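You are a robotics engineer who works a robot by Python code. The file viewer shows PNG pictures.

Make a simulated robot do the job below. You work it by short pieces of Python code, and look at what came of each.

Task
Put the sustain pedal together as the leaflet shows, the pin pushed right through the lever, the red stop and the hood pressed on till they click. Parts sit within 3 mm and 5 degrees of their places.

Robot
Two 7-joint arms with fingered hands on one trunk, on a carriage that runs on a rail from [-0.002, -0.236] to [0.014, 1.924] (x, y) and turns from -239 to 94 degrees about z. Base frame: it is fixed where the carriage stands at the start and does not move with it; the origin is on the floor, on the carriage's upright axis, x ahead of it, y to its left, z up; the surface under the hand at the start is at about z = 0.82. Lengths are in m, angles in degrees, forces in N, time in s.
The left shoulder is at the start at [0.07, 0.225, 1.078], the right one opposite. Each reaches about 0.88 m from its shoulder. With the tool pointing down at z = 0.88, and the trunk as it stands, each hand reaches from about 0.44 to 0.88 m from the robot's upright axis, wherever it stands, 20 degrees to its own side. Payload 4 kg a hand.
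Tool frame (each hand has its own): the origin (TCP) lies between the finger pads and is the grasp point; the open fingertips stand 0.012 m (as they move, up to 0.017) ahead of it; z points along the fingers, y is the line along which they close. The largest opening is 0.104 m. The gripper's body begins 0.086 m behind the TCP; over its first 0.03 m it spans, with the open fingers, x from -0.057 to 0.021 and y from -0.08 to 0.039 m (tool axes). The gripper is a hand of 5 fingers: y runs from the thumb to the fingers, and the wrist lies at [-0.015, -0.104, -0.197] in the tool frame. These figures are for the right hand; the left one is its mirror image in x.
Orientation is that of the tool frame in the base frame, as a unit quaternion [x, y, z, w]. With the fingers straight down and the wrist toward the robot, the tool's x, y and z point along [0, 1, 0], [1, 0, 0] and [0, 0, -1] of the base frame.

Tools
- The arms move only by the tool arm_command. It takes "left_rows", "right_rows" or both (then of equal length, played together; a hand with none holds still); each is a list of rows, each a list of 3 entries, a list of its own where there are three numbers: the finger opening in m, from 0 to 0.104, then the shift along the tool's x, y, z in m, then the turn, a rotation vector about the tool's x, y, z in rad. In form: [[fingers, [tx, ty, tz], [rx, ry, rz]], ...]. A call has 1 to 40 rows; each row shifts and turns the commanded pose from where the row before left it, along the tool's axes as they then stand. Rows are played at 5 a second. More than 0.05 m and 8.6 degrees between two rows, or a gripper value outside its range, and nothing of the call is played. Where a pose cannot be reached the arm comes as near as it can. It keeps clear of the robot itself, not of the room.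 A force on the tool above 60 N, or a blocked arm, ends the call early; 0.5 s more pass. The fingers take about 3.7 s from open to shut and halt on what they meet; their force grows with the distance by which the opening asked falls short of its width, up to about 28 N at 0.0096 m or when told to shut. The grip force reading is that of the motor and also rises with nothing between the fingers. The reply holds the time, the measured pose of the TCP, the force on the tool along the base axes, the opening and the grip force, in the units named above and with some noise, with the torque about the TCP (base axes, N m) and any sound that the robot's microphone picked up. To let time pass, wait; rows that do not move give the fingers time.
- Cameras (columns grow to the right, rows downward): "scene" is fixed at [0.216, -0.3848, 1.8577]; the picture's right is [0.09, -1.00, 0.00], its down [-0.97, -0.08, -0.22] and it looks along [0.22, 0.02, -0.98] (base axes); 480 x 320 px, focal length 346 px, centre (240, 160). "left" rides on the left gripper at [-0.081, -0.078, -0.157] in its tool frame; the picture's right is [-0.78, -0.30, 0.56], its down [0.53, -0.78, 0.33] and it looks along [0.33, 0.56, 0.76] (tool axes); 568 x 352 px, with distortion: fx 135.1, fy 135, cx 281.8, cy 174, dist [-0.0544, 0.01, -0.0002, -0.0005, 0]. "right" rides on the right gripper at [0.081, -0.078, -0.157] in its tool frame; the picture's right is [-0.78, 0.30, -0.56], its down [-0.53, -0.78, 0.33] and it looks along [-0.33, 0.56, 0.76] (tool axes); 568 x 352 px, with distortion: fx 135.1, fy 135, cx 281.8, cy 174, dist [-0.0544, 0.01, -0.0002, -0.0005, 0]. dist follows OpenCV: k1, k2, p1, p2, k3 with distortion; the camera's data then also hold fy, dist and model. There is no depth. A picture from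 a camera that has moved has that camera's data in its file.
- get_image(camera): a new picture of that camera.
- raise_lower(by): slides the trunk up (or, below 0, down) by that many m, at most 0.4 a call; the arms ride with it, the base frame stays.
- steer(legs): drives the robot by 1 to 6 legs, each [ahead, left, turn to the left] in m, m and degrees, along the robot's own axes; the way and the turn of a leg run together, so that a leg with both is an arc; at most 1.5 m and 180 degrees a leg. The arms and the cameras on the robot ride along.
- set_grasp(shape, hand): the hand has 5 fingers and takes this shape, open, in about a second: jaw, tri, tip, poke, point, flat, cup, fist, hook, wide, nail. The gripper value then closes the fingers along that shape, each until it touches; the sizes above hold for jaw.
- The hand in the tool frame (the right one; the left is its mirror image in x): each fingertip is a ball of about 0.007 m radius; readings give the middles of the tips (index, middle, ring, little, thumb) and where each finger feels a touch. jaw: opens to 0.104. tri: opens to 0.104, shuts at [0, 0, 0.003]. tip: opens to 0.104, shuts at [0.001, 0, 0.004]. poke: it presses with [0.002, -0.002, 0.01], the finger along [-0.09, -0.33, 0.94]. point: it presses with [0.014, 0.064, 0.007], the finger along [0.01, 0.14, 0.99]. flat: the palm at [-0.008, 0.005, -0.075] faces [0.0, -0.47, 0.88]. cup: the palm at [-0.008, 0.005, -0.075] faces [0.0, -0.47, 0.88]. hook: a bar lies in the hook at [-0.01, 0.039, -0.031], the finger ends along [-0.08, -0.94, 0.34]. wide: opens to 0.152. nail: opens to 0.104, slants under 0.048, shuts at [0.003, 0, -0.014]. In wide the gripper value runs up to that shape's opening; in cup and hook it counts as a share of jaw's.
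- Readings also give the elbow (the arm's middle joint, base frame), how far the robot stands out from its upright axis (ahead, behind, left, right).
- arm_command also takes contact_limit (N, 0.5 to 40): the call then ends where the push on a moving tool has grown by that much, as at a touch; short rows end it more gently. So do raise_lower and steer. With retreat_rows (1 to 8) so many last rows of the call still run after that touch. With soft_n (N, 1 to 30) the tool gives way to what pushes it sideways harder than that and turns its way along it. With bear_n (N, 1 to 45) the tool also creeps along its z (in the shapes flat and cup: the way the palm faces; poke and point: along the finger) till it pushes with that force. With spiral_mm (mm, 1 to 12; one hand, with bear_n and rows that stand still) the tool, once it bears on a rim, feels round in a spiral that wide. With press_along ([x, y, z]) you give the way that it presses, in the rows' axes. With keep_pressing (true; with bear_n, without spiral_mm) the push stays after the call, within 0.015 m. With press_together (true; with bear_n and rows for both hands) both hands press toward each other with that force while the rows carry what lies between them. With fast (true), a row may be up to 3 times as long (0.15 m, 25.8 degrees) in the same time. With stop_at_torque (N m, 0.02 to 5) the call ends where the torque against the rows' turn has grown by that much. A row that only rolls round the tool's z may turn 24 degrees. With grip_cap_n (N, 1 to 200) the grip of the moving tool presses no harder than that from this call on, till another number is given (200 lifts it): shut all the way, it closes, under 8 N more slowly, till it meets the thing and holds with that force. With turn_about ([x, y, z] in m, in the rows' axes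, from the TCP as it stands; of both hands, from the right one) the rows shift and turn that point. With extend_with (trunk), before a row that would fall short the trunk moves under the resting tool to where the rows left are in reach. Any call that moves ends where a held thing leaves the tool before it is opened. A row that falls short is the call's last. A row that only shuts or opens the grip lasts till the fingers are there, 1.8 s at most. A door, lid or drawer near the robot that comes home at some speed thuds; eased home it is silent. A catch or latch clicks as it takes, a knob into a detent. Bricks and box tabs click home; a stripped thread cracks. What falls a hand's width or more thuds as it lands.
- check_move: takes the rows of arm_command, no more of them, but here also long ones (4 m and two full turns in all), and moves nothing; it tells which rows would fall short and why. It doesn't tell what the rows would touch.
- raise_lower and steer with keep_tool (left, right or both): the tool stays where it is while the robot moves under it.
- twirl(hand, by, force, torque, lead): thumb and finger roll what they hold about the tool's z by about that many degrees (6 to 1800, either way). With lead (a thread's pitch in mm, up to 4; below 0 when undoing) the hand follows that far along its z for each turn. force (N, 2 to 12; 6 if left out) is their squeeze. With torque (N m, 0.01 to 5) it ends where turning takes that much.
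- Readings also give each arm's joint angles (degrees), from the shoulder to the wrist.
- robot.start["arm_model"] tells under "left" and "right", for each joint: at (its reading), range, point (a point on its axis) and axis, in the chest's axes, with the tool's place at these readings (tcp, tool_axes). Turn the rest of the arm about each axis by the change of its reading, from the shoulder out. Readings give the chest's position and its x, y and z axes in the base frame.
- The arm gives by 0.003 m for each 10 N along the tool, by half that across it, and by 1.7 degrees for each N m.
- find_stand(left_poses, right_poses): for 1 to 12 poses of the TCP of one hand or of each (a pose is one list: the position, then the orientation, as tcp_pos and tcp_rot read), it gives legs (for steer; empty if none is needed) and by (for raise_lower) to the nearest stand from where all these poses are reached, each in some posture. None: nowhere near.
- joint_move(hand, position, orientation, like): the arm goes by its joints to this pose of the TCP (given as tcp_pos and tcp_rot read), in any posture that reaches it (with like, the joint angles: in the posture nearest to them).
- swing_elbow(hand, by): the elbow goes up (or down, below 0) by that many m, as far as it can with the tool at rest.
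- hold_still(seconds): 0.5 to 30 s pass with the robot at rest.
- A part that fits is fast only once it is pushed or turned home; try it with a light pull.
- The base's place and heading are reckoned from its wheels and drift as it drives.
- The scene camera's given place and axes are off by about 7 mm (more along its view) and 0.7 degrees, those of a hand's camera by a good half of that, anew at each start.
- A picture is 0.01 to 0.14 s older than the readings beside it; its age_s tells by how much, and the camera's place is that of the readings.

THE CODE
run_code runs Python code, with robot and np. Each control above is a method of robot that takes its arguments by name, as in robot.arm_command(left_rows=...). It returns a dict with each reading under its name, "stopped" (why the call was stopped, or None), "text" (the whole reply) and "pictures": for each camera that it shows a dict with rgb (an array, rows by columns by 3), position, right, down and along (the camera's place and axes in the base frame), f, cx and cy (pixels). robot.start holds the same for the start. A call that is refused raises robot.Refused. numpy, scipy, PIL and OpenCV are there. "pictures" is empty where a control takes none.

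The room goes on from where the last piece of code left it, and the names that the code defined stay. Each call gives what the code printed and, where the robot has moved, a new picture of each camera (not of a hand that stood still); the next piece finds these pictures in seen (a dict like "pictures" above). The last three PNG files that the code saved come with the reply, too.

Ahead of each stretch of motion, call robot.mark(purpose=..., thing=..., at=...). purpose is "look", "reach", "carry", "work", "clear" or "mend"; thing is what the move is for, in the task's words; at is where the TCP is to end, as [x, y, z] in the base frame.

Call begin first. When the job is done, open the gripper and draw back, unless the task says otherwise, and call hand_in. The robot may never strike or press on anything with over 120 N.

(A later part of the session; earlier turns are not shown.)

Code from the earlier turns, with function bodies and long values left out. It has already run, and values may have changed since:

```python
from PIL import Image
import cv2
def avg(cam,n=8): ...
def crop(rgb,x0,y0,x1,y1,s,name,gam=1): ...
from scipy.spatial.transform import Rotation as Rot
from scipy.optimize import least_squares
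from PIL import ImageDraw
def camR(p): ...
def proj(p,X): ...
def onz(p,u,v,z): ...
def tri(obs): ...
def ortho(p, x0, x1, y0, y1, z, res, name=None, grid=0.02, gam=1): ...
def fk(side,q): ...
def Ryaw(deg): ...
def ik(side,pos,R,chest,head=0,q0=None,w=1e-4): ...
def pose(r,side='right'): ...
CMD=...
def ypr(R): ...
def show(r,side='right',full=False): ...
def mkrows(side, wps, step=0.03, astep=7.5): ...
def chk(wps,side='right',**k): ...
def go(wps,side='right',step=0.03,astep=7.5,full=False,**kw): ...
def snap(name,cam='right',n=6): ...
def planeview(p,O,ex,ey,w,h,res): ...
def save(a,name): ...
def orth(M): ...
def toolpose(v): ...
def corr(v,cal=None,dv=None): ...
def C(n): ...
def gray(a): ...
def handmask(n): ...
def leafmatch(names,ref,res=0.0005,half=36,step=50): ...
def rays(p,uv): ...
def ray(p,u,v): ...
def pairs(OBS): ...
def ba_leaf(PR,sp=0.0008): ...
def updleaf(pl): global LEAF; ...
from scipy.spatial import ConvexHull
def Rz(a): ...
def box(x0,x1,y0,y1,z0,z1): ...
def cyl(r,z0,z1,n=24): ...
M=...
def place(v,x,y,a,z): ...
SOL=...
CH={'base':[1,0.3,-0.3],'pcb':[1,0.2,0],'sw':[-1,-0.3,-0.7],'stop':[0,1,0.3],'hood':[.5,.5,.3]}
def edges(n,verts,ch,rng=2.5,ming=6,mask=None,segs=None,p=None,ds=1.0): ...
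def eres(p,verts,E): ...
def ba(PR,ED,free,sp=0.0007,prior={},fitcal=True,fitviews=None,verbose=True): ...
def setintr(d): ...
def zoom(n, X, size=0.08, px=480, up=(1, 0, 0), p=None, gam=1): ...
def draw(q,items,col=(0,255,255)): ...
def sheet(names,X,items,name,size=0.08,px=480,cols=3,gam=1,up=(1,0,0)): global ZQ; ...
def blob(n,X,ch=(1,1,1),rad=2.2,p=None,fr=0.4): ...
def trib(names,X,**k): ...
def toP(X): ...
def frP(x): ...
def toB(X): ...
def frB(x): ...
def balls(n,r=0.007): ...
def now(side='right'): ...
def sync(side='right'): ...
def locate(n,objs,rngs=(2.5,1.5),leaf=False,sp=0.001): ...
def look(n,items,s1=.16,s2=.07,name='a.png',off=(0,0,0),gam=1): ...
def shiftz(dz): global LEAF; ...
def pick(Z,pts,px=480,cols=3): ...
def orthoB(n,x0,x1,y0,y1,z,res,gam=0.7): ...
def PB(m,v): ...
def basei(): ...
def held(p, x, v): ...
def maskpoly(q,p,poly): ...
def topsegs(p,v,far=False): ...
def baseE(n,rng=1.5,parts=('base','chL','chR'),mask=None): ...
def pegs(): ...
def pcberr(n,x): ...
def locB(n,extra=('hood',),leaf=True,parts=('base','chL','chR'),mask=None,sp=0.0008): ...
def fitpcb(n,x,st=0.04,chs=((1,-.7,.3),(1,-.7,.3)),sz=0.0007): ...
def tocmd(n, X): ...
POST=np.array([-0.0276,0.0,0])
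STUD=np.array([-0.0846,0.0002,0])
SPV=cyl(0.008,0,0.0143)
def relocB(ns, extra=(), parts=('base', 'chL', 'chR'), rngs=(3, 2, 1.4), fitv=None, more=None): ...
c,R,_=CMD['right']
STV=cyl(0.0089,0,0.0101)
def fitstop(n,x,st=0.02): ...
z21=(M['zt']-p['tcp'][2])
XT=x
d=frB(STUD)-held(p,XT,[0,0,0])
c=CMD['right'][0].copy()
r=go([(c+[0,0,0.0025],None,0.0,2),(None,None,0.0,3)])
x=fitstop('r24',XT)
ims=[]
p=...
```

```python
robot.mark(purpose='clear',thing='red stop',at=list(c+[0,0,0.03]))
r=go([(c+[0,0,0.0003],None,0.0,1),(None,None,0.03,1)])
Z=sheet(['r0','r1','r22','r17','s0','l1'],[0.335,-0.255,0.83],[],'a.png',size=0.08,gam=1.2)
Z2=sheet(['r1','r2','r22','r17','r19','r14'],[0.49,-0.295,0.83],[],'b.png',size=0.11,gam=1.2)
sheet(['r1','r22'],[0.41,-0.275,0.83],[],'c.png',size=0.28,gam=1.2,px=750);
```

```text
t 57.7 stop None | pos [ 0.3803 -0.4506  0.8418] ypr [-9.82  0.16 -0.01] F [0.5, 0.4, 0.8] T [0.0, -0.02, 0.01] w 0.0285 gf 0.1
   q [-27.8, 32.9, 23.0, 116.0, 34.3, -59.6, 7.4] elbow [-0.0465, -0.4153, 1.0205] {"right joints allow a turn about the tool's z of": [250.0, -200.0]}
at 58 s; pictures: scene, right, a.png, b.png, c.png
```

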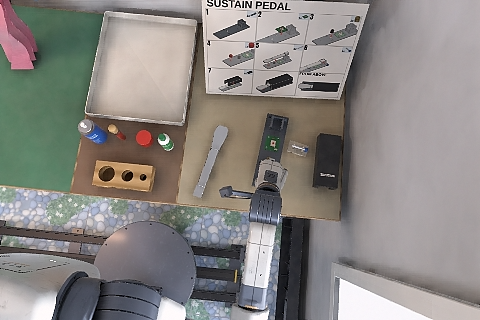

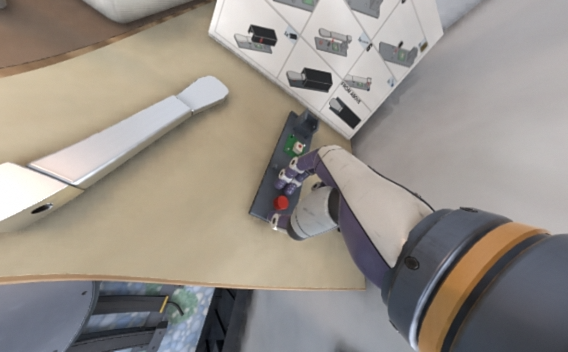

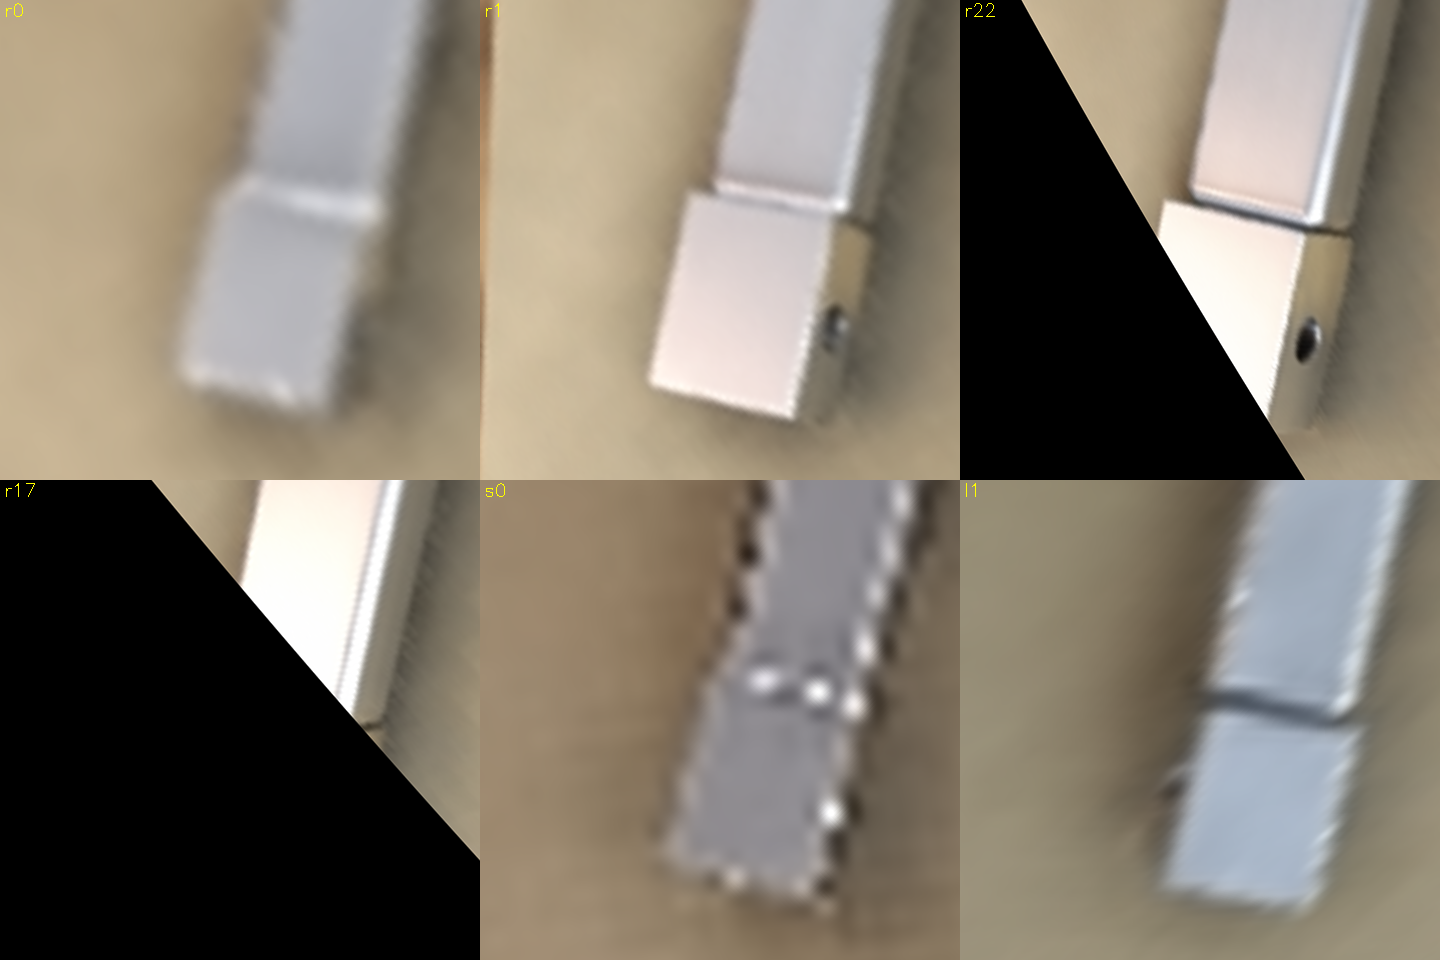

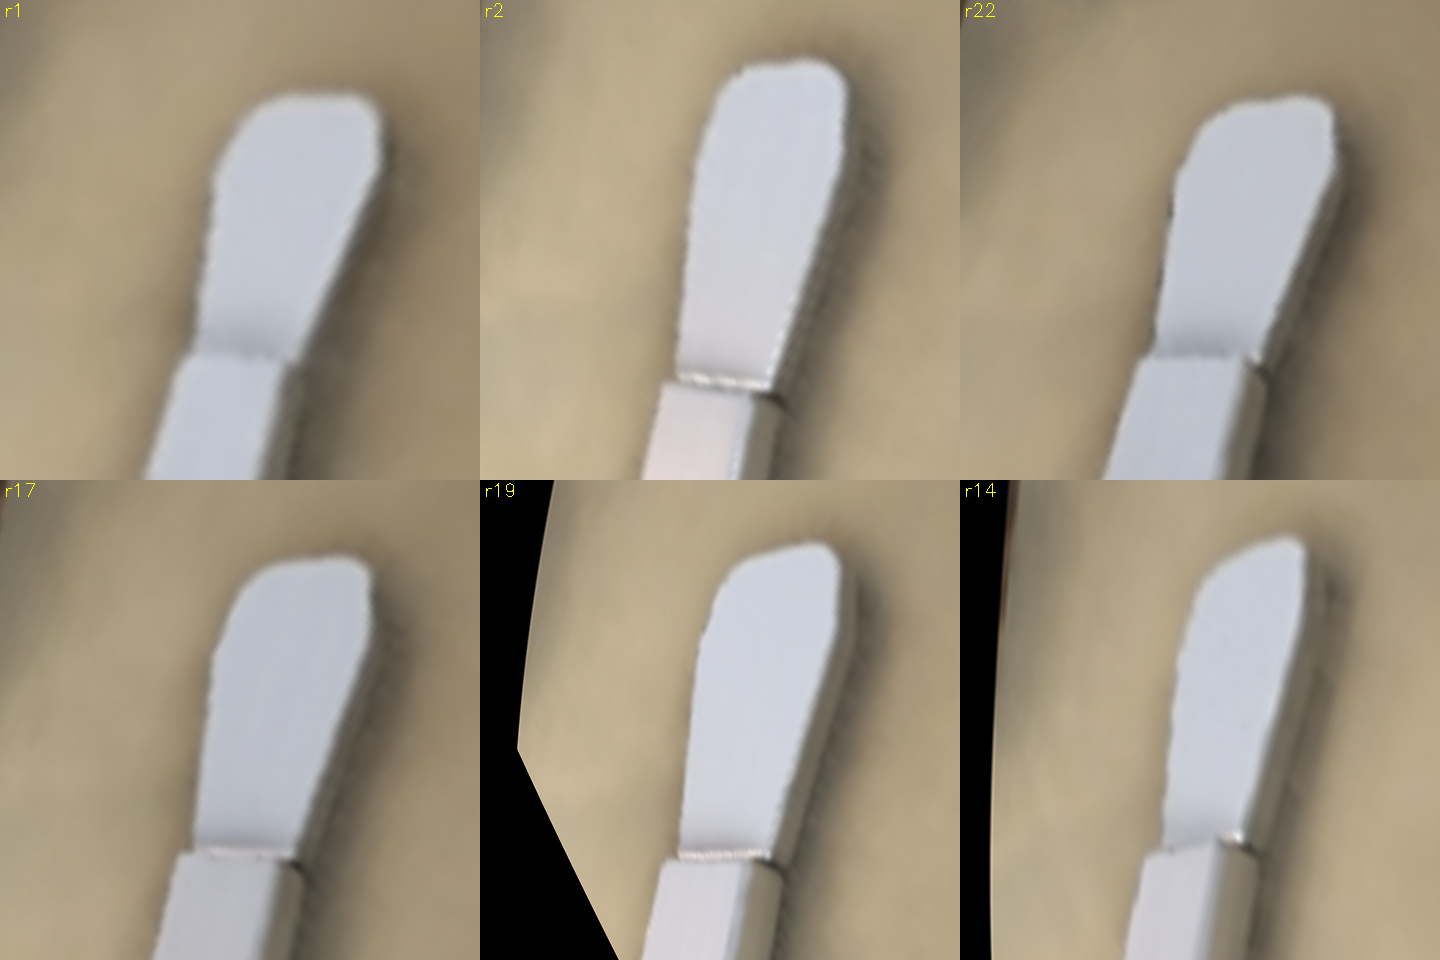

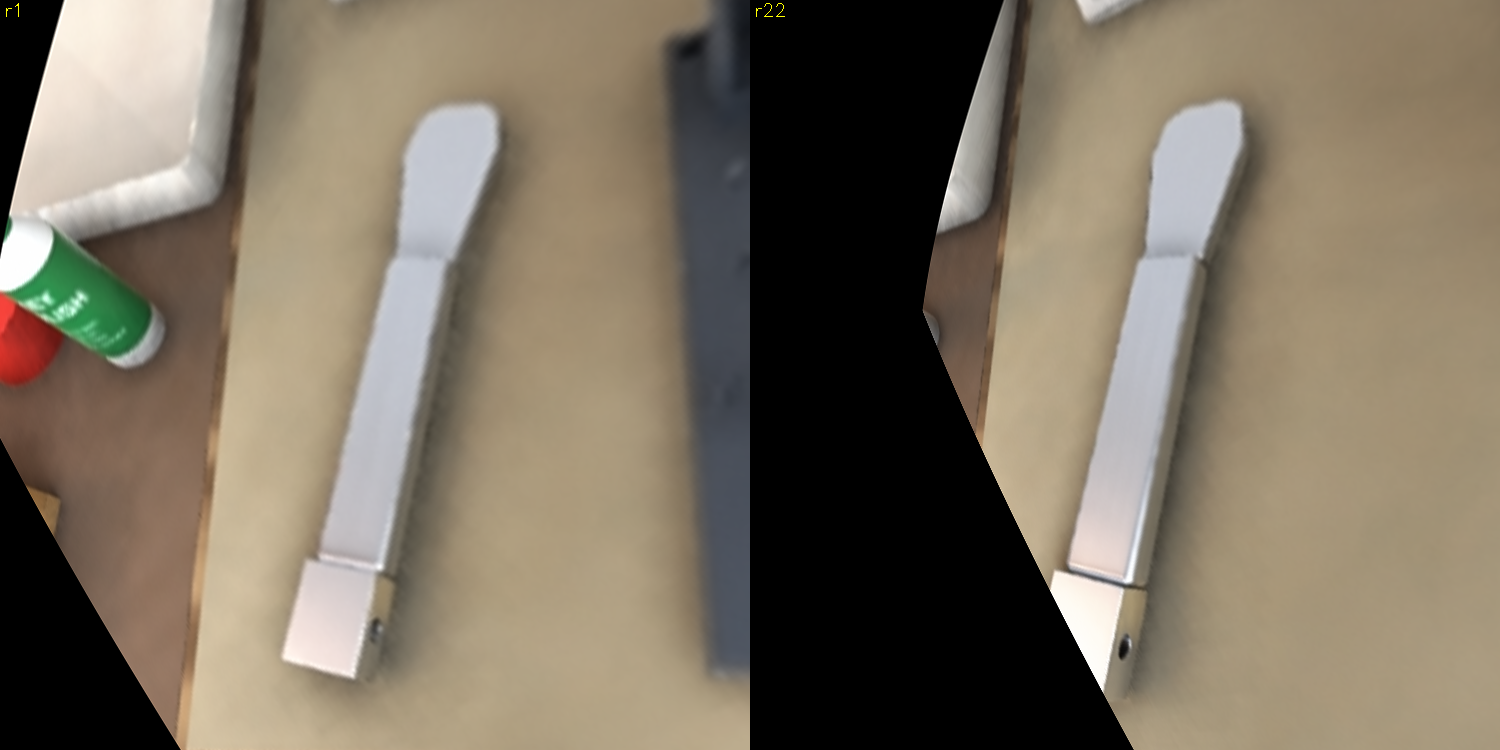

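```python
pts=dict(blkFL=[(222,190),(692,192),(1165,200),(1213,712)],blkFR=[(833,222),(1307,233),(1362,729)],blkNL=[(180,378),(649,381),(1163,886)],blkNR=[(322,412),(795,418),(1312,910)],hole=[(835,328),(1308,340)],blkFRb=[(871,233),(1352,237)])
PL={}
for k,v in pts.items():
    PL[k],e=pick(Z,v); print(k,PL[k]-[0,0,M['zt']],e)
for k,v in dict(beamFL=[(187,352),(663,381),(1140,357),(178,853),(665,860),(1146,855)],padNL=[(677,373),(194,847),(679,854)],padwideL=[(214,183),(698,160),(1176,177),(212,658),(703,637),(1178,660)]).items():
    PL[k],e=pick(Z2,v); print(k,PL[k]-[0,0,M['zt']],e)
o=(PL['blkNL']+PL['blkNR'])/2
M.update(lx=o[0],ly=o[1],la=np.radians(-14),l1=0.032,l2=0.153,l3=0.232,lW=0.025,lH=0.017,lW2=0.023,lH2=0.015,lH3=0.009,lW3=0.042,l4=0.208,lW4=0.024)
def levparts(m):
    pad=[(m['l2'],m['lW4']/2),(m['l4'],m['lW3']/2),(m['l3']-0.007,m['lW3']/2-0.003),(m['l3'],m['lW3']/2-0.011)]; pad=pad+[(a,-b) for a,b in pad[::-1]]
    return {'blk':box(0,m['l1'],-m['lW']/2,m['lW']/2,0,m['lH']),'beam':box(m['l1'],m['l2'],-m['lW2']/2,m['lW2']/2,0,m['lH2']),'pad':np.array([[a,b,z] for z in(0,m['lH3']) for a,b in pad])}
for k in('blk','beam','pad'): SOL[k]=(lambda k:lambda m:place(levparts(m)[k],m['lx'],m['ly'],m['la'],m['zt']))(k)
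def toL(X): return (np.array(X)-[M['lx'],M['ly'],M['zt']])@Rz(M['la'])
def frL(x): return place(np.array(x,float),M['lx'],M['ly'],M['la'],M['zt'])
def topsegs2(p,v,idx):
    c=(v-p['position'])@camR(p).T; xy=c[:,:2]/np.maximum(c[:,2:],1e-3); idx=np.array(idx); h=idx[ConvexHull(xy[idx]).vertices]; return list(zip(h,np.roll(h,-1)))
def levE(n,vs,rng,ch=(-.1,-.1,-.8),ming=14,mask=None):
    p=C(n); E={}
    for k,v in vs.items():
        sg=topsegs2(p,v,[1,3,5,7] if k!='pad' else range(8,16))
        drop={'blk':[{5,7}],'beam':[{1,3},{5,7}],'pad':[{8,15}]}[k]
        E[k,n]=edges(n,v,ch,rng,ming=ming,mask=handmask(n) if mask is None else mask,segs=[s for s in sg if set(s) not in drop])
    return E
for rng in(5,2.5,1.5):
    E={}
    for n in('r0','r1','r2','r14','r17','r19','r22','r13','s0'): E.update(levE(n,{k:SOL[k](M) for k in('blk','beam','pad')},rng if n!='s0' else 1.5))
    ba({},E,['lx','ly','la','l3','lW','lH','lW2','lH2','lH3','lW3','l4','lW4'],fitcal=False,fitviews=[],verbose=rng==1.5)
for k in PL: print(k,toL(PL[k])*1000)
sheet(['r1','r22'],[0.41,-0.275,0.83],[SOL[k](M) for k in('blk','beam','pad')],'c.png',size=0.28,gam=1.2,px=750);
# hole in the cheeks
def onplaneB(n,uv,y):
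    p=C(n); o=toB(p['position']); d=ray(p,*uv)@Rz(M['ba']); return o+d*(y-o[1])/d[1]
for n,y in(('r9',.0185),('r10',.0185),('r11',.0185),('r12',.0185),('r9',-.0135),('r12',-.0135),('r3',-.0185),('r7',-.0185)):
    u=blob(n,frB([.084,y,.031]),ch=(-1,-1,-1),rad=4); print(n,onplaneB(n,u,y)*1000)
def sideB(n,y,res=0.00012):
    xs=np.arange(.06,.11,res); zs=np.arange(.05,0.005,-res); X,Zz=np.meshgrid(xs,zs); p=C(n)
    uv=proj(p,frB(np.stack([X,np.full_like(X,y),Zz],-1))).astype(np.float32)
    a=np.clip(cv2.remap(p['rgb'].astype(np.float32),uv[...,0],uv[...,1],cv2.INTER_CUBIC)*2,0,255); im=Image.fromarray(a.astype(np.uint8)); d=ImageDraw.Draw(im,'RGBA')
    for x in np.arange(.06,.11,.005): c=(x-.06)/res; d.line([(c,0),(c,im.height)],fill=(0,255,255,40)); d.text((c+1,0),'%d'%round(x*1000),fill=(255,0,0,255))
    for z in np.arange(.01,.05,.005): c=(.05-z)/res; d.line([(0,c),(im.width,c)],fill=(0,255,255,40)); d.text((0,c),'%d'%round(z*1000),fill=(255,0,0,255))
    return np.array(im)
save(np.concatenate([np.concatenate([sideB(n,y) for n,y in row],1) for row in((('r9',.0185),('r12',.0185),('r11',.0185)),(('r12',-.0135),('r5',.0135),('r7',-.0185)))]),'a.png')
```

```text
blkFL [ 0.3404 -0.2552  0.0184] 5.0
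blkFR [ 0.3344 -0.28    0.0175] 3.4
blkNL [ 0.31   -0.2471  0.0168] 5.3
blkNR [ 0.3034 -0.2719  0.0166] 5.1
hole [ 0.3186 -0.2766  0.0102] 0.5
blkFRb [ 0.335  -0.2796  0.0009] 1.0
beamFL [ 0.4563 -0.2842  0.0131] 4.1
padNL [ 0.4599 -0.2838  0.0074] 1.8
padwideL [ 0.5124 -0.2882  0.0065] 13.6
blk r0 25 0.25; beam r0 55 0.16; pad r0 25 0.09; blk r1 62 0.11; beam r1 80 0.14; pad r1 46 0.19; beam r2 46 0.1; pad r2 88 0.14; beam r14 55 0.38; pad r14 76 0.25; beam r17 71 0.37; pad r17 78 0.21; beam r19 25 0.44; pad r19 114 0.21; blk r22 40 0.14; beam r22 77 0.2; pad r22 68 0.2; pad r13 129 0.21; blk s0 19 0.15; beam s0 52 0.16; pad s0 34 0.22; 
cost 561.6440075761805
{'lx': 306.96, 'ly': -260.12, 'la': -13.56, 'l3': 229.62, 'lW': 25.99, 'lH': 18.0, 'lW2': 24.61, 'lH2': 12.6, 'lH3': 8.03, 'lW3': 41.24, 'l4': 205.86, 'lW4': 25.12}
blkFL [31.3185 12.6092 18.4467]
blkFR [ 31.3422 -12.9187  17.5269]
blkNL [-0.0512 13.3657 16.7523]
blkNR [ -0.6808 -12.3108  16.5887]
hole [ 15.1367 -13.3083  10.1679]
blkFRb [ 31.8432 -12.3821   0.8501]
beamFL [150.8332  11.5615  13.1046]
padNL [154.2238  12.8499   7.4092]
padwideL [206.2822  20.895    6.5308]
r9 [81.4052 18.5    33.1627]
r10 [82.0234 18.5    33.5872]
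r11 [81.3548 18.5    33.4716]
r12 [81.5593 18.5    33.3155]
r9 [ 80.8657 -13.5     33.2034]
r12 [ 81.5038 -13.5     31.8506]
r3 [105.0964 -18.5    -12.5334]
r7 [ 83.3575 -18.5     34.9654]
at 58 s; pictures: c.png, a.png
```

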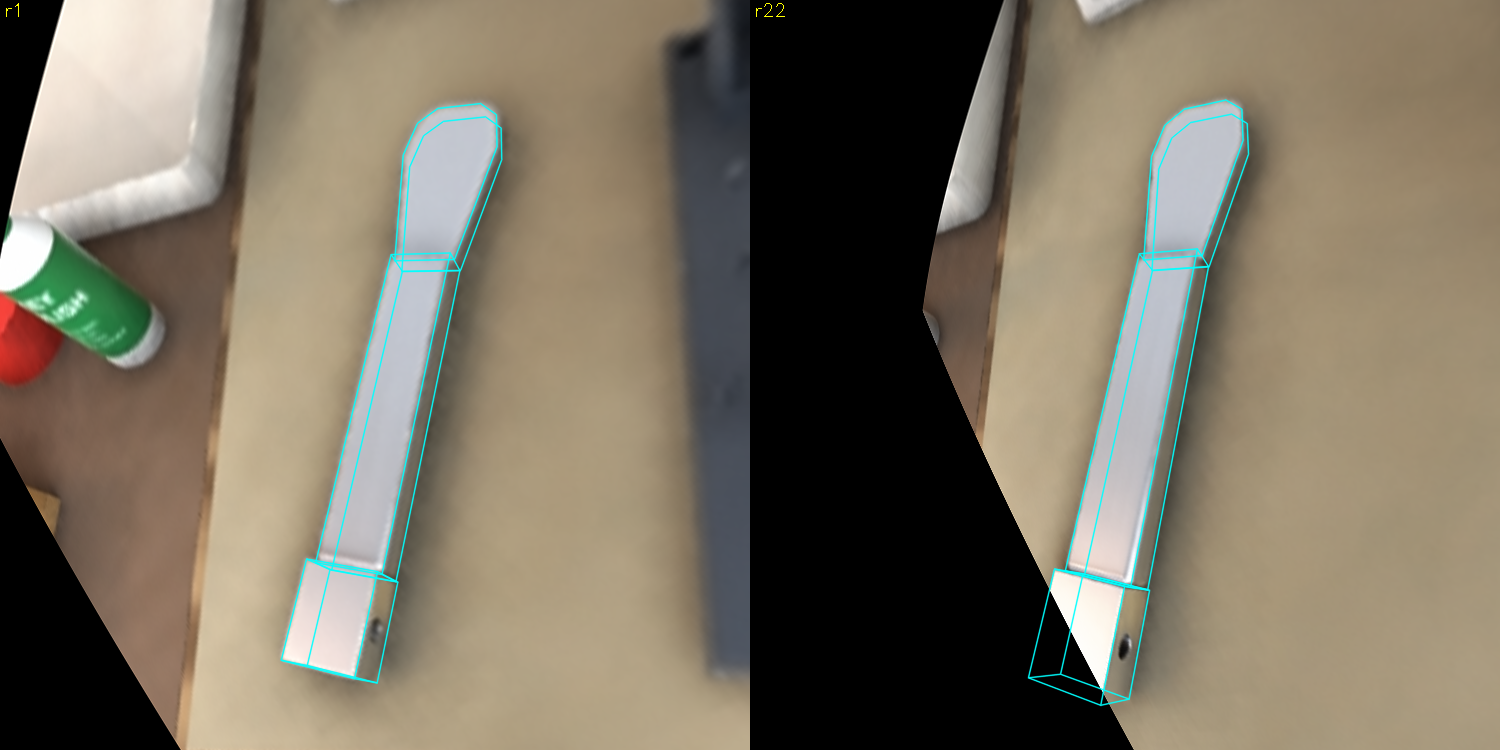

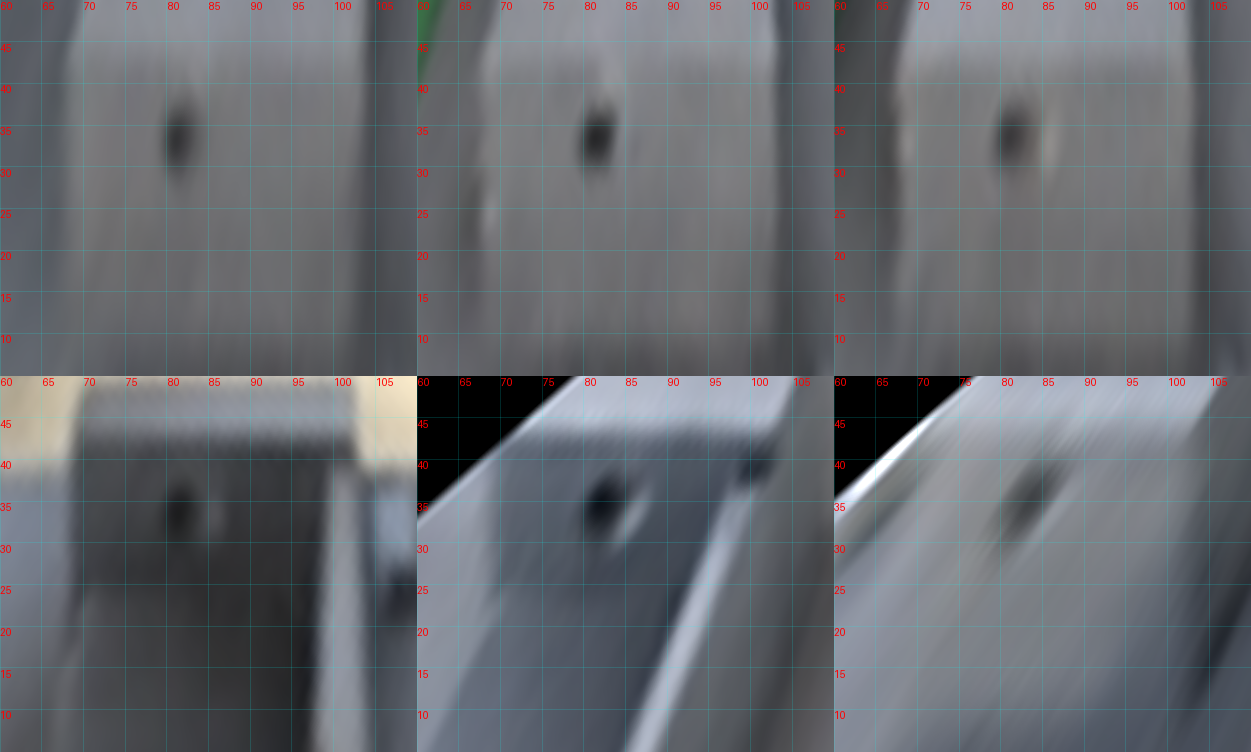

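```python
GL=frL([0.105,0,0]); yawL=np.degrees(M['la'])+90; RL=Ryaw(yawL); print(GL,yawL)
GLt=GL-RL@[-0.004,-0.001,0]
TL=frB([0.0975-0.105,0,0]); RP=Ryaw(np.degrees(M['ba'])-90); TLt=TL-RP@[-0.004,-0.001,0]
c=CMD['right'][0].copy()
chk([(c+[0,0,0.035],None,0.03),(GLt+[0,0,0.045],RL,0.045),(GLt+[0,0,0.011],RL,0.045),(GLt+[0,0,0.06],RL,0.02),((GLt+TLt)/2+[0,0,0.075],Ryaw(-10),0.02),(TLt+[0,0,0.072],RP,0.02),(TLt+[0,0,0.034],RP,0.02)],step=0.1,astep=15)
r=go([(c+[0,0.002,0.02],None,0.03,1),(c+[0.002,0.02,0.04],Ryaw(-3),0.035,2)])
robot.mark(purpose='reach',thing='lever',at=list(GLt+[0,0,0.011]))
r=robot.set_grasp(shape='jaw',hand='right'); show(r)
snap('r25')
r=go([(GLt+[-0.003,-0.012,0.055],Ryaw(yawL-4),0.045,11),(GLt+[0,0,0.04],RL,0.045,2)],grip_cap_n=200); print(r['right_fingertips'])
snap('r26'); snap('s26','scene')
SOL['stopB']=lambda m:PB(m,STV+STUD+[0,0,.007]); CH['stopB']=[-1,.6,.6]
relocB(['r25','s26'],extra=('stopB','pcbB'))
sheet(['r25','s26'],frB([0,0,.01]),basei()+[frB(SPV+POST+[0,0,.007]),SOL['stopB'](M),SOL['pcbB'](M)],'a.png',size=0.26,px=750)
look('r26',balls('r26')+[SOL[k](M) for k in('blk','beam','pad')],s1=.25,s2=.25,name='b.png',off=(0.02,0,0.03))
```

```text
[ 0.409  -0.2847  0.8227] 76.43851167483825
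22 every row is in reach
right fingertips at the last pose, as now bent (base frame): [[0.464, -0.487, 0.852], [0.446, -0.485, 0.852], [0.434, -0.455, 0.913], [0.422, -0.452, 0.919], [0.461, -0.441, 0.853]]
t 58.8 stop None | pos [ 0.3806 -0.4307  0.8813] ypr [-2.84  0.48 -0.17] F [-1.3, 0.1, -1.0] T [-0.02, 0.01, 0.0] w 0.0322 gf 0.1
   q [-28.5, 37.5, 24.4, 121.5, 40.5, -64.1, 5.5] elbow [-0.0412, -0.4389, 1.0356] {"right joints allow a turn about the tool's z of": [130.0, -200.0]}
t 59.7 stop None | pos [ 0.3808 -0.431   0.8813] ypr [-3.    0.4  -0.09] F [0.5, -0.3, 0.3] T [0.03, -0.01, 0.05] w 0.1001 gf 0.1
   q [-28.5, 37.5, 24.5, 121.4, 40.6, -64.2, 5.5] elbow [-0.0412, -0.4389, 1.0356] {}
t 62.9 stop None | pos [ 0.4038 -0.2799  0.8607] ypr [76.79  0.35  0.07] F [0.1, -0.4, -0.5] T [-0.03, -0.02, -0.02] w 0.0449 gf 0.0
   q [0.6, 51.5, -12.8, 107.6, 81.1, -71.7, -59.8] elbow [0.0926, -0.4879, 1.0634] {"right joints allow a turn about the tool's z of": [160.0, -160.0]}
[[0.0058, 0.0294, 0.0048], [-0.0105, 0.0283, 0.0043], [-0.0271, 0.0305, 0.0014], [-0.0424, 0.0316, -0.0118], [-0.0006, -0.0298, 0.0025]]
r25 37; r25 130; r5 r25 37 0.07; r3 r25 130 0.06; base r25 8 0.15; chL r25 9 0.19; base s26 54 0.1; stopB s26 10 0.97; pcbB s26 37 0.15; 
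cost 82.65989854431359
{'bx': 461.84, 'by': -464.51, 'ba': -7.29}
r25 [ 0.3  -0.74 -0.67] [ 0.09 -0.02 -0.02]

base moved [ 0.03  0.41 -0.16]
at 63 s; pictures: scene, right, a.png, b.png
```

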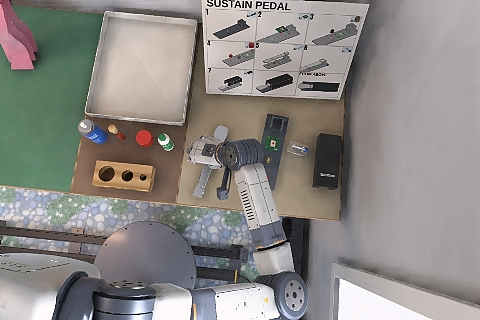

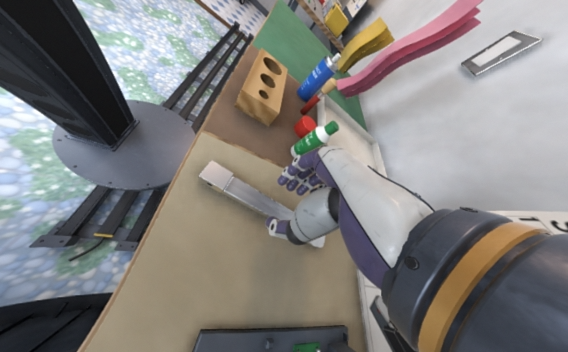

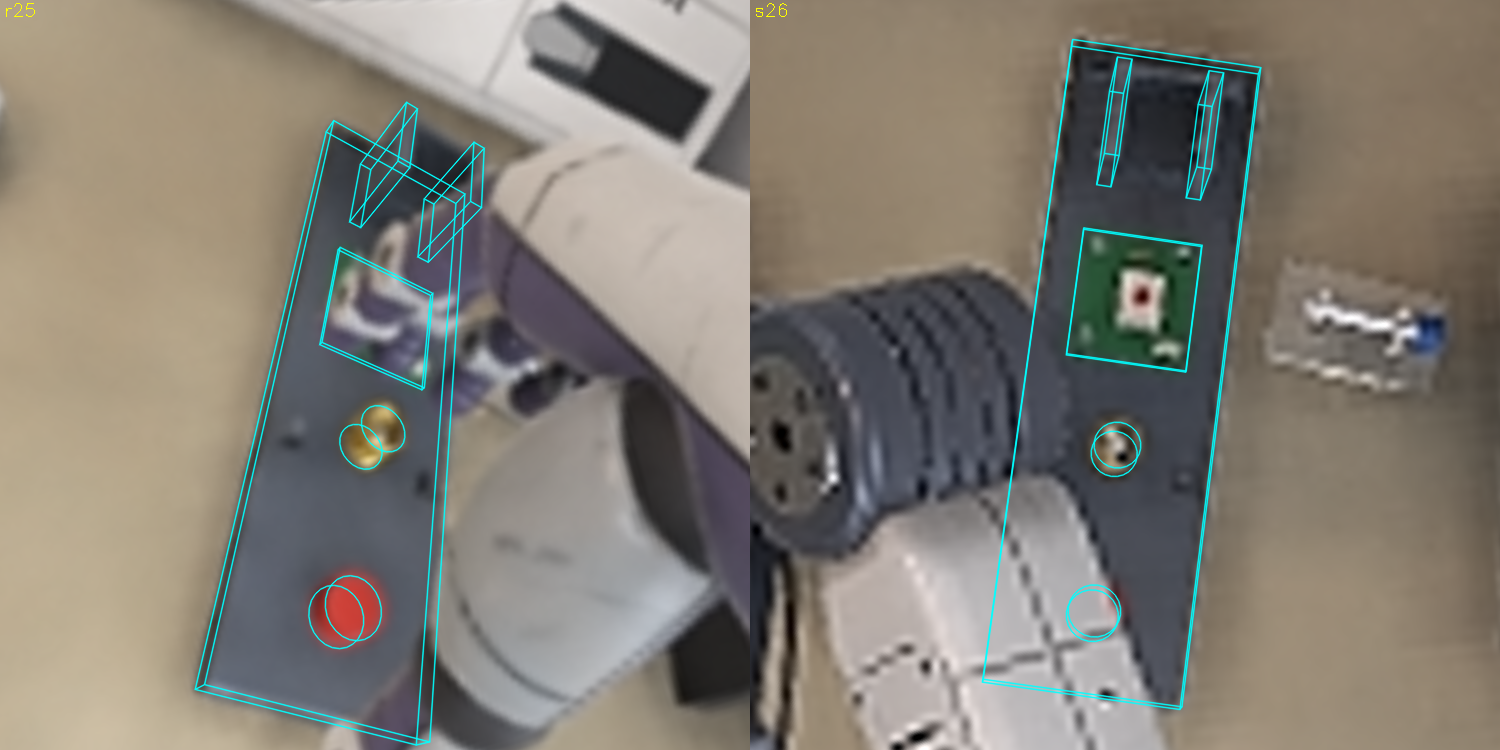

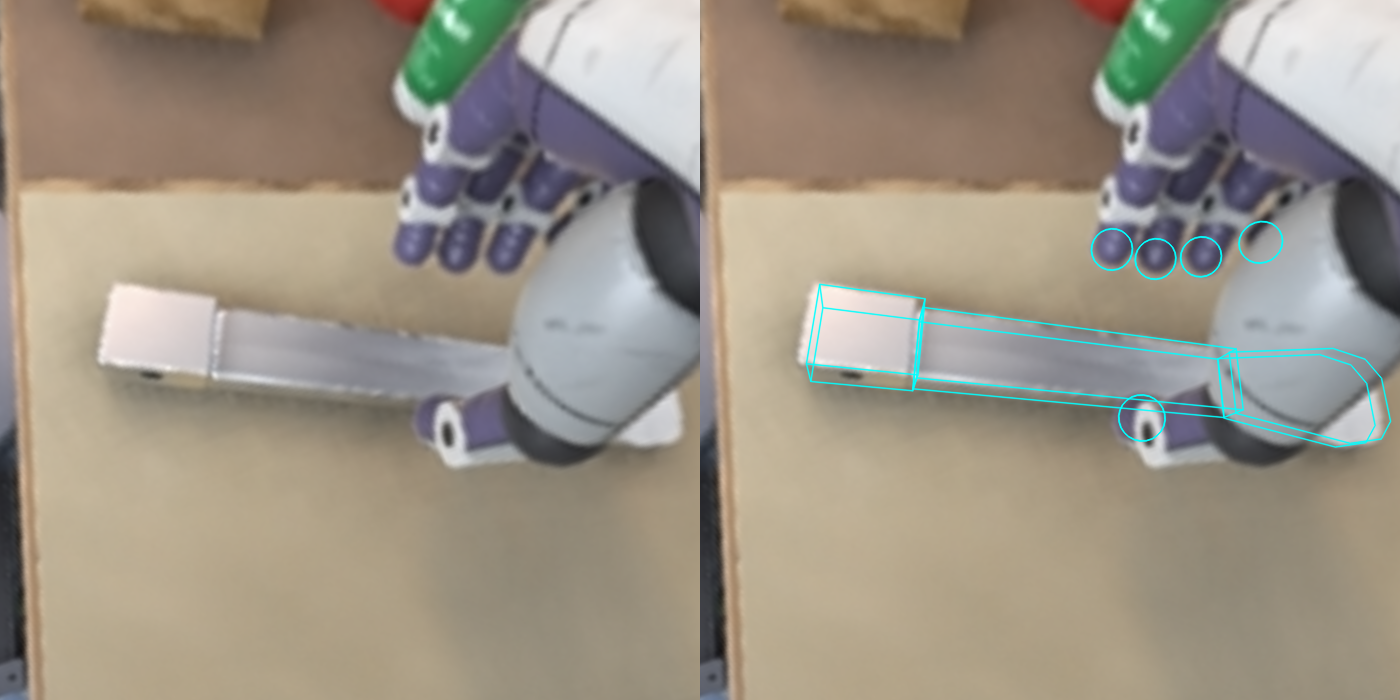

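```python
def locL(n,rngs=(4,2,1.4),sp=0.0015):
    for rng in rngs:
        E=levE(n,{k:SOL[k](M) for k in('blk','beam')},rng)
        ba({},E,[],fitcal=False,fitviews=[n],verbose=rng==rngs[-1],sp=sp)
    p=C(n); print(p['tcp'],ypr(p['Rt']),toL(p['tcp'])*1000); return p
p=locL('r26')
g=tocmd('r26',GLt+[0,0,0.0115]); g[2]=0.8355; print(g)
r=go([(g+[0,0,0.012],None,0.04,2),(g+[0,0,0.003],None,0.04,2),(g,None,0.04,2)],contact_limit=2.5); print(r['right_fingertips'])
snap('r27'); p=locL('r27')
look('r27',balls('r27')+[SOL[k](M) for k in('blk','beam','pad')],s1=.1,s2=.25,name='b.png',off=(0.02,0,0.01))
```

```text
blk r26 50 0.08; beam r26 30 0.1; 
cost 18.888532208558367
{}
r26 [ 2.36  0.85 -1.87] [-0.01 -0.03  0.27]
[ 0.4055 -0.2778  0.859 ] [77.01  0.28  0.1 ] [99.8953  5.9222 36.2669]
[ 0.4053 -0.2879  0.8355]
t 64.8 stop None | pos [ 0.4039 -0.2865  0.8346] ypr [76.67  0.37  0.19] F [0.4, -0.2, 0.5] T [-0.02, -0.02, -0.01] w 0.0407 gf 0.1
   q [-0.2, 50.0, -13.9, 103.8, 80.5, -69.9, -63.6] elbow [0.0905, -0.4816, 1.0529] {"right joints allow a turn about the tool's z of": [140.0, -150.0]}
[[0.0062, 0.0271, 0.0044], [-0.0107, 0.0287, 0.0038], [-0.0269, 0.0285, 0.0011], [-0.0429, 0.029, -0.0119], [-0.0002, -0.0282, 0.0026]]
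blk r27 54 0.08; beam r27 24 0.11; 
cost 16.39755880617351
{}
r27 [ 1.9   2.45 -1.5 ] [-0.02 -0.08  0.17]
[ 0.4051 -0.2832  0.8327] [76.94  0.34  0.16] [100.7746   0.528    9.9985]
at 65 s; pictures: scene, right, b.png
```

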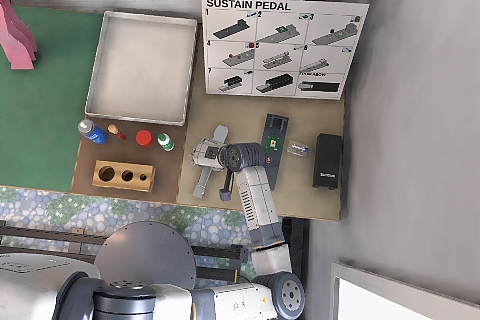

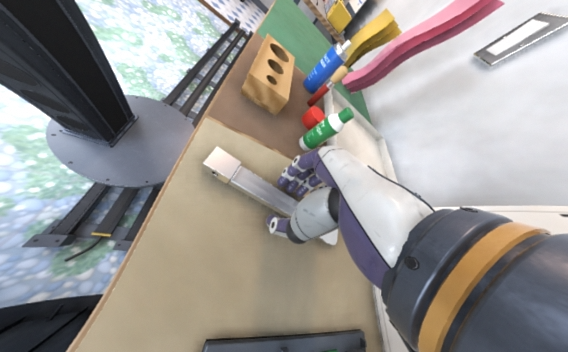

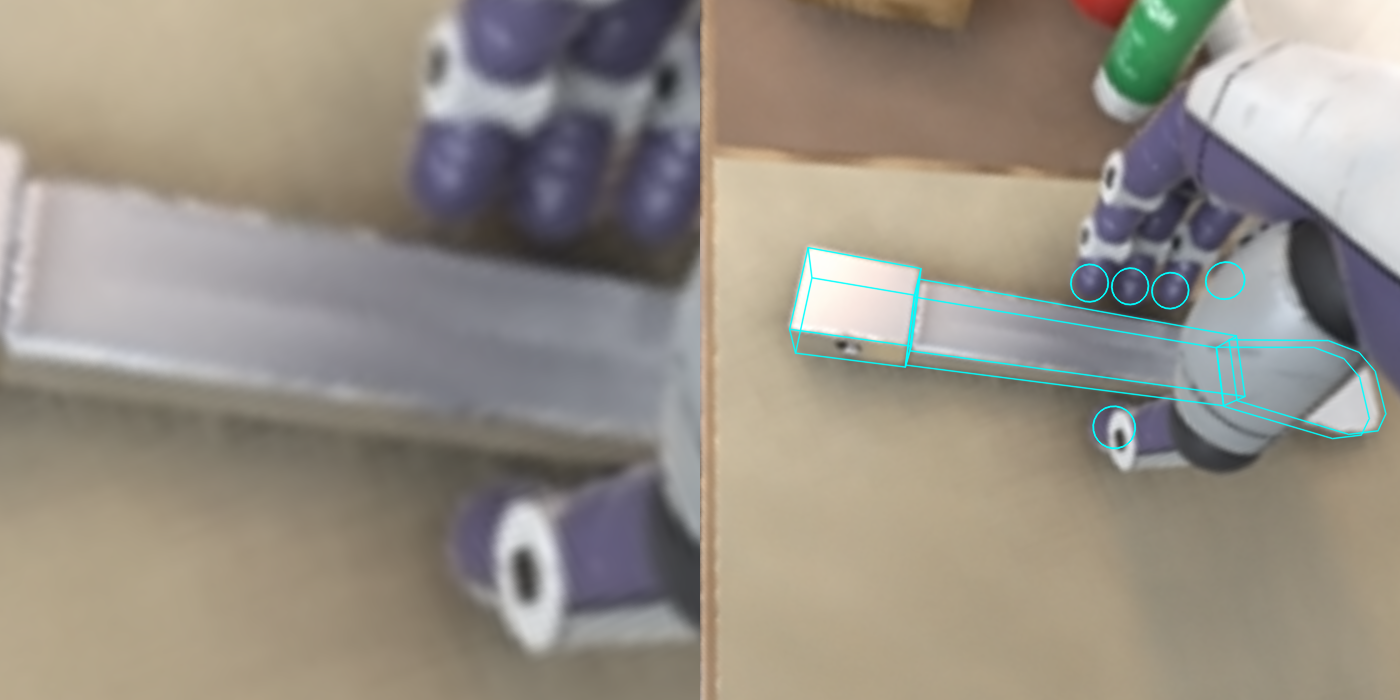

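```python
r=go([(None,None,0.016,1),(None,None,0.016,1)]); print(r['right_fingertips'])
snap('r28')
robot.mark(purpose='carry',thing='lever',at=list(TLt+[0,0,0.034]))
c=CMD['right'][0].copy()
r=go([(c+[0,0,0.008],None,0.016,2),(c+[0,0,0.03],None,0.016,2)]); print(r['right_fingertips'])
snap('r29'); snap('s29','scene')
LP={k:(v-[0.105,0,0])*[-1,-1,1] for k,v in levparts(M).items()}   # held frame: x toward the pivot end
def fitlev(n,x,st=(0.03,0.03),rngs=(4,2,1.3),z0=-0.0112,sz=0.001,parts=('blk','beam'),ch=(-.1,-.1,-.8)):
    p=C(n)
    for rng in rngs:
        E=levE(n,{k:held(p,x,LP[k]) for k in parts},rng,ch=ch)
        fn=lambda x:np.concatenate([eres(p,held(p,x,LP[k]),e)/(0.2 if k=='blk' else 0.5) for (k,_),e in E.items()]+[[(x[2]-z0)/sz],x[3:5]/st])
        s=least_squares(fn,x,loss='soft_l1',x_scale=.001); x=s.x
    print(n,{k[0]:len(e) for k,e in E.items()},x[:3]*1000,np.degrees(x[3:]),round(s.cost,1),'block',(np.array([.089,0,0])@Rot.from_rotvec(x[3:]).as_matrix().T+x[:3])*1000); return x
XL=np.array([-0.004,0.001,-0.011,0,0,0]); ims=[]
for n in('r27','r28','r29'):
    XL=fitlev(n,XL,rngs=(6,3,1.5)); p=C(n); ims.append(draw(zoom(n,p['tcp']+p['Rt']@[0.04,0,0.01],.2,700,up=p['Rt'][:,1]),[held(p,XL,v) for v in LP.values()]))
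save(np.concatenate(ims[1:],1),'a.png')
```

```text
t 66.1 stop None | pos [ 0.4038 -0.2866  0.8345] ypr [76.79  0.37  0.19] F [0.4, -0.7, 0.2] T [0.04, 0.0, 0.01] w 0.0212 gf 19.4
   q [-0.2, 50.0, -13.9, 103.8, 80.5, -69.9, -63.7] elbow [0.0905, -0.4816, 1.0529] {'left_mean force': [-0.17, 0.01, 0.03], 'right_mean force': [-0.13, 0.12, 0.1], 'right_touch': [[0.0053, 0.0154, 0.0032], [-0.0113, 0.0143, 0.0035], [-0.0262, 0.0122, 0.0], None, [0.0006, -0.011, 0.0021]], "right joints allow a turn about the tool's z of": [140.0, -150.0]}
[[0.0057, 0.0192, 0.0039], [-0.0102, 0.0182, 0.0028], [-0.0283, 0.0168, 0.0], [-0.0429, 0.0153, -0.0123], [0.0017, -0.0152, 0.0029]]
t 67.4 stop None | pos [ 0.4046 -0.2867  0.8643] ypr [76.67  0.35  0.07] F [0.4, 0.0, -1.6] T [0.0, 0.03, 0.0] w 0.022 gf 17.1
   q [0.3, 52.2, -12.3, 107.3, 82.0, -71.7, -60.3] elbow [0.0899, -0.4928, 1.0645] {'right_touch': [[0.0067, 0.0144, 0.0038], [-0.0102, 0.0133, 0.0035], [-0.0271, 0.0115, 0.0012], None, [0.0, -0.0124, 0.0024]], "right joints allow a turn about the tool's z of": [170.0, -160.0]}
[[0.0061, 0.0179, 0.0038], [-0.0108, 0.0175, 0.0042], [-0.0283, 0.0168, 0.0], [-0.0429, 0.0153, -0.0123], [0.0, -0.017, 0.0026]]
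r27 {'blk': 54, 'beam': 24} [ -3.9605   0.1524 -11.4036] [-0.2002 -0.9557 -0.1698] 10.2 block [85.0267 -0.1087 -9.9187]
r28 {'blk': 54, 'beam': 25} [ -3.5817   0.5021 -11.203 ] [-0.8016 -0.4293 -5.5379] 18.9 block [ 85.0004  -8.0818 -10.4771]
r29 {'blk': 53, 'beam': 24} [ -3.6378   1.3786 -11.1026] [ 1.0567 -1.7744 -2.3794] 22.9 block [85.2428 -2.3409 -8.3819]
at 67 s; pictures: scene, right, a.png
```

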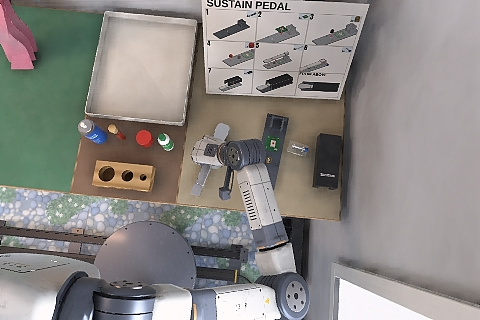

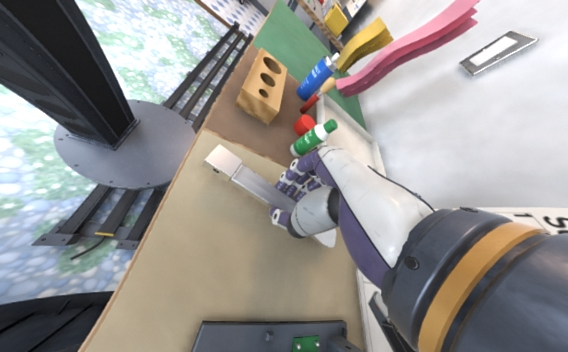

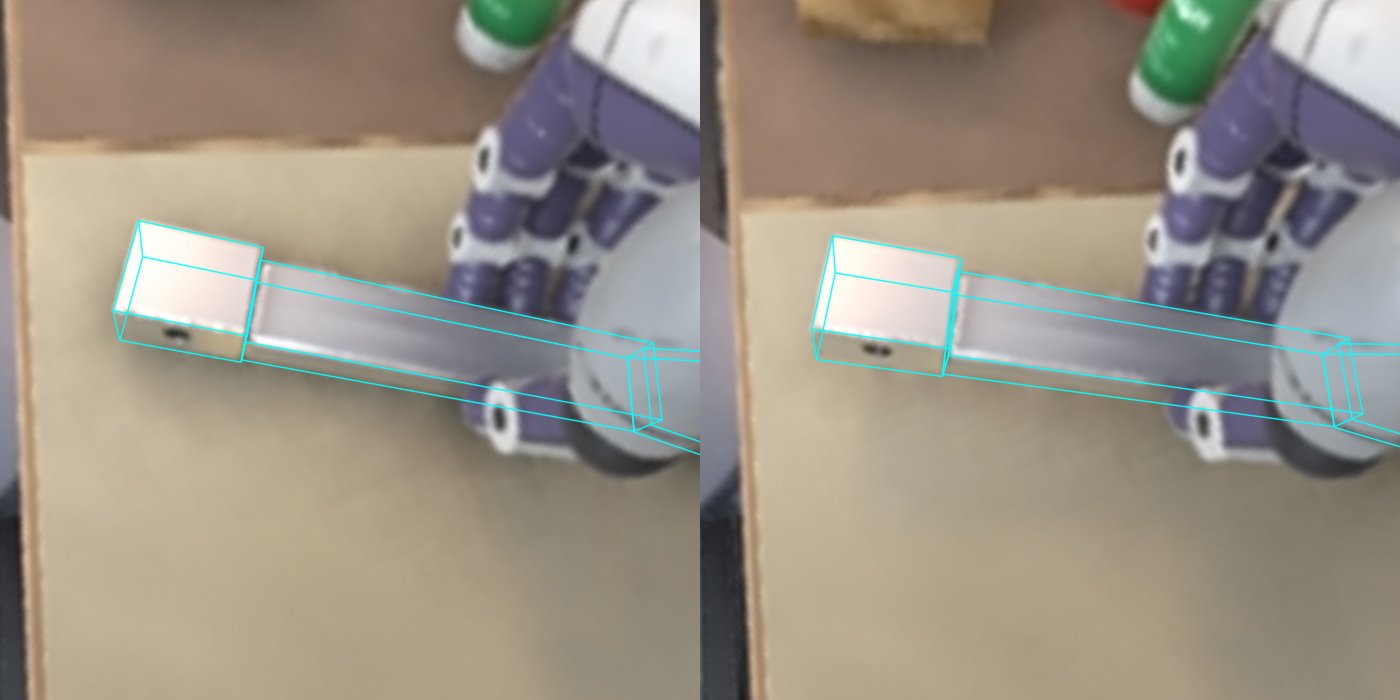

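```python
def toolfor(x,Xw,Rw):
    # tool pose that puts the held thing (pose x in the hand) at Xw,Rw
    F=np.diag([1,-1,-1.]); Rt=Rw@(F@Rot.from_rotvec(x[3:]).as_matrix()).T; return np.array(Xw)-Rt@(F@x[:3]),Rt
x=XL.copy(); x[3:5]=0
t,Rt=toolfor(x,frB([0.0965-0.105,0,0.053]),Rz(M['ba'])); print(t,ypr(Rt))
c=CMD['right'][0].copy(); y1=ypr(Rt)[0]
wps=[]
for f,z in((0.12,0.887),(0.5,0.898),(0.88,0.896)):
    q=c+(t-c)*(f if f!=0.5 else 0.55); q[2]=z; wps.append((q,Ryaw(yawL+(y1-yawL)*f),0.016))
wps.append((t+[0,-0.001,0],Rt,0.016,4))
chk(wps,astep=7)
r=go(wps,astep=7); print(r['right_fingertips'])
snap('r30'); snap('s30','scene'); p=locB('r30',parts=('base',))
XL=fitlev('r30',XL,rngs=(6,3,1.5))
print(toB(held(p,XL,[[.105,0,0],[0,0,0],[-.125,0,0]]))*1000)
look('r30',[held(p,XL,v) for v in LP.values()]+basei(),s1=.1,s2=.2,off=(0.07,0,0.01))
sheet(['s30'],frB([0,0,.05]),basei()+[held(p,XL,v) for v in LP.values()],'b.png',size=0.3,px=900);
```

```text
[ 0.4569 -0.4651  0.8868] [-94.91   0.     0.  ]
27 every row is in reach
right fingertips at the last pose, as now bent (base frame): [[0.462, -0.483, 0.882], [0.445, -0.482, 0.882], [0.428, -0.479, 0.886], [0.413, -0.477, 0.898], [0.459, -0.448, 0.884]]
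t 73.3 stop None | pos [ 0.4561 -0.4643  0.8858] ypr [-94.93  -0.    -0.11] F [0.0, 0.7, -0.1] T [0.03, -0.03, 0.04] w 0.0209 gf 14.8
   q [11.7, 16.8, 8.6, 101.9, -23.9, -110.0, 73.7] elbow [0.1573, -0.3237, 0.9632] {'right_touch': [[0.0063, 0.0147, 0.0037], [-0.01, 0.0129, 0.0044], [-0.0272, 0.0123, 0.0004], None, [-0.0003, -0.0113, 0.0031]], "right joints allow a turn about the tool's z of": [140.0, -280.0]}
[[0.0061, 0.0179, 0.0038], [-0.0108, 0.0175, 0.0042], [-0.0283, 0.0168, 0.0], [-0.0429, 0.0153, -0.0123], [0.0014, -0.0173, 0.0025]]
code11:5: RuntimeWarning: overflow encountered in cast
  uv=proj(p,X).astype(np.float32)
r30 18; r30 7; r5 r30 18 0.07; r3 r30 7 0.2; base r30 34 0.07; hood r30 81 0.1; 
r30 dv [0.59 0.13 0.36] [ 0.02 -0.15  0.07] tcp [ 0.4562 -0.4621  0.8858] [-94.85  -0.03  -0.02] read [0.4561, -0.4643, 0.8858] cmd [ 0.4569 -0.4661  0.8868]
r30 {'blk': 53, 'beam': 22} [ -3.7807   1.3526 -10.9503] [ 0.5423 -0.672  -2.9822] 15.4 block [85.0927 -3.2825 -9.9289]
[[  95.267     1.8861   53.312 ]
 [  -9.7217    2.8858   52.1399]
 [-134.7082    4.0759   50.7444]]
at 73 s; pictures: scene, right, a.png, b.png
```

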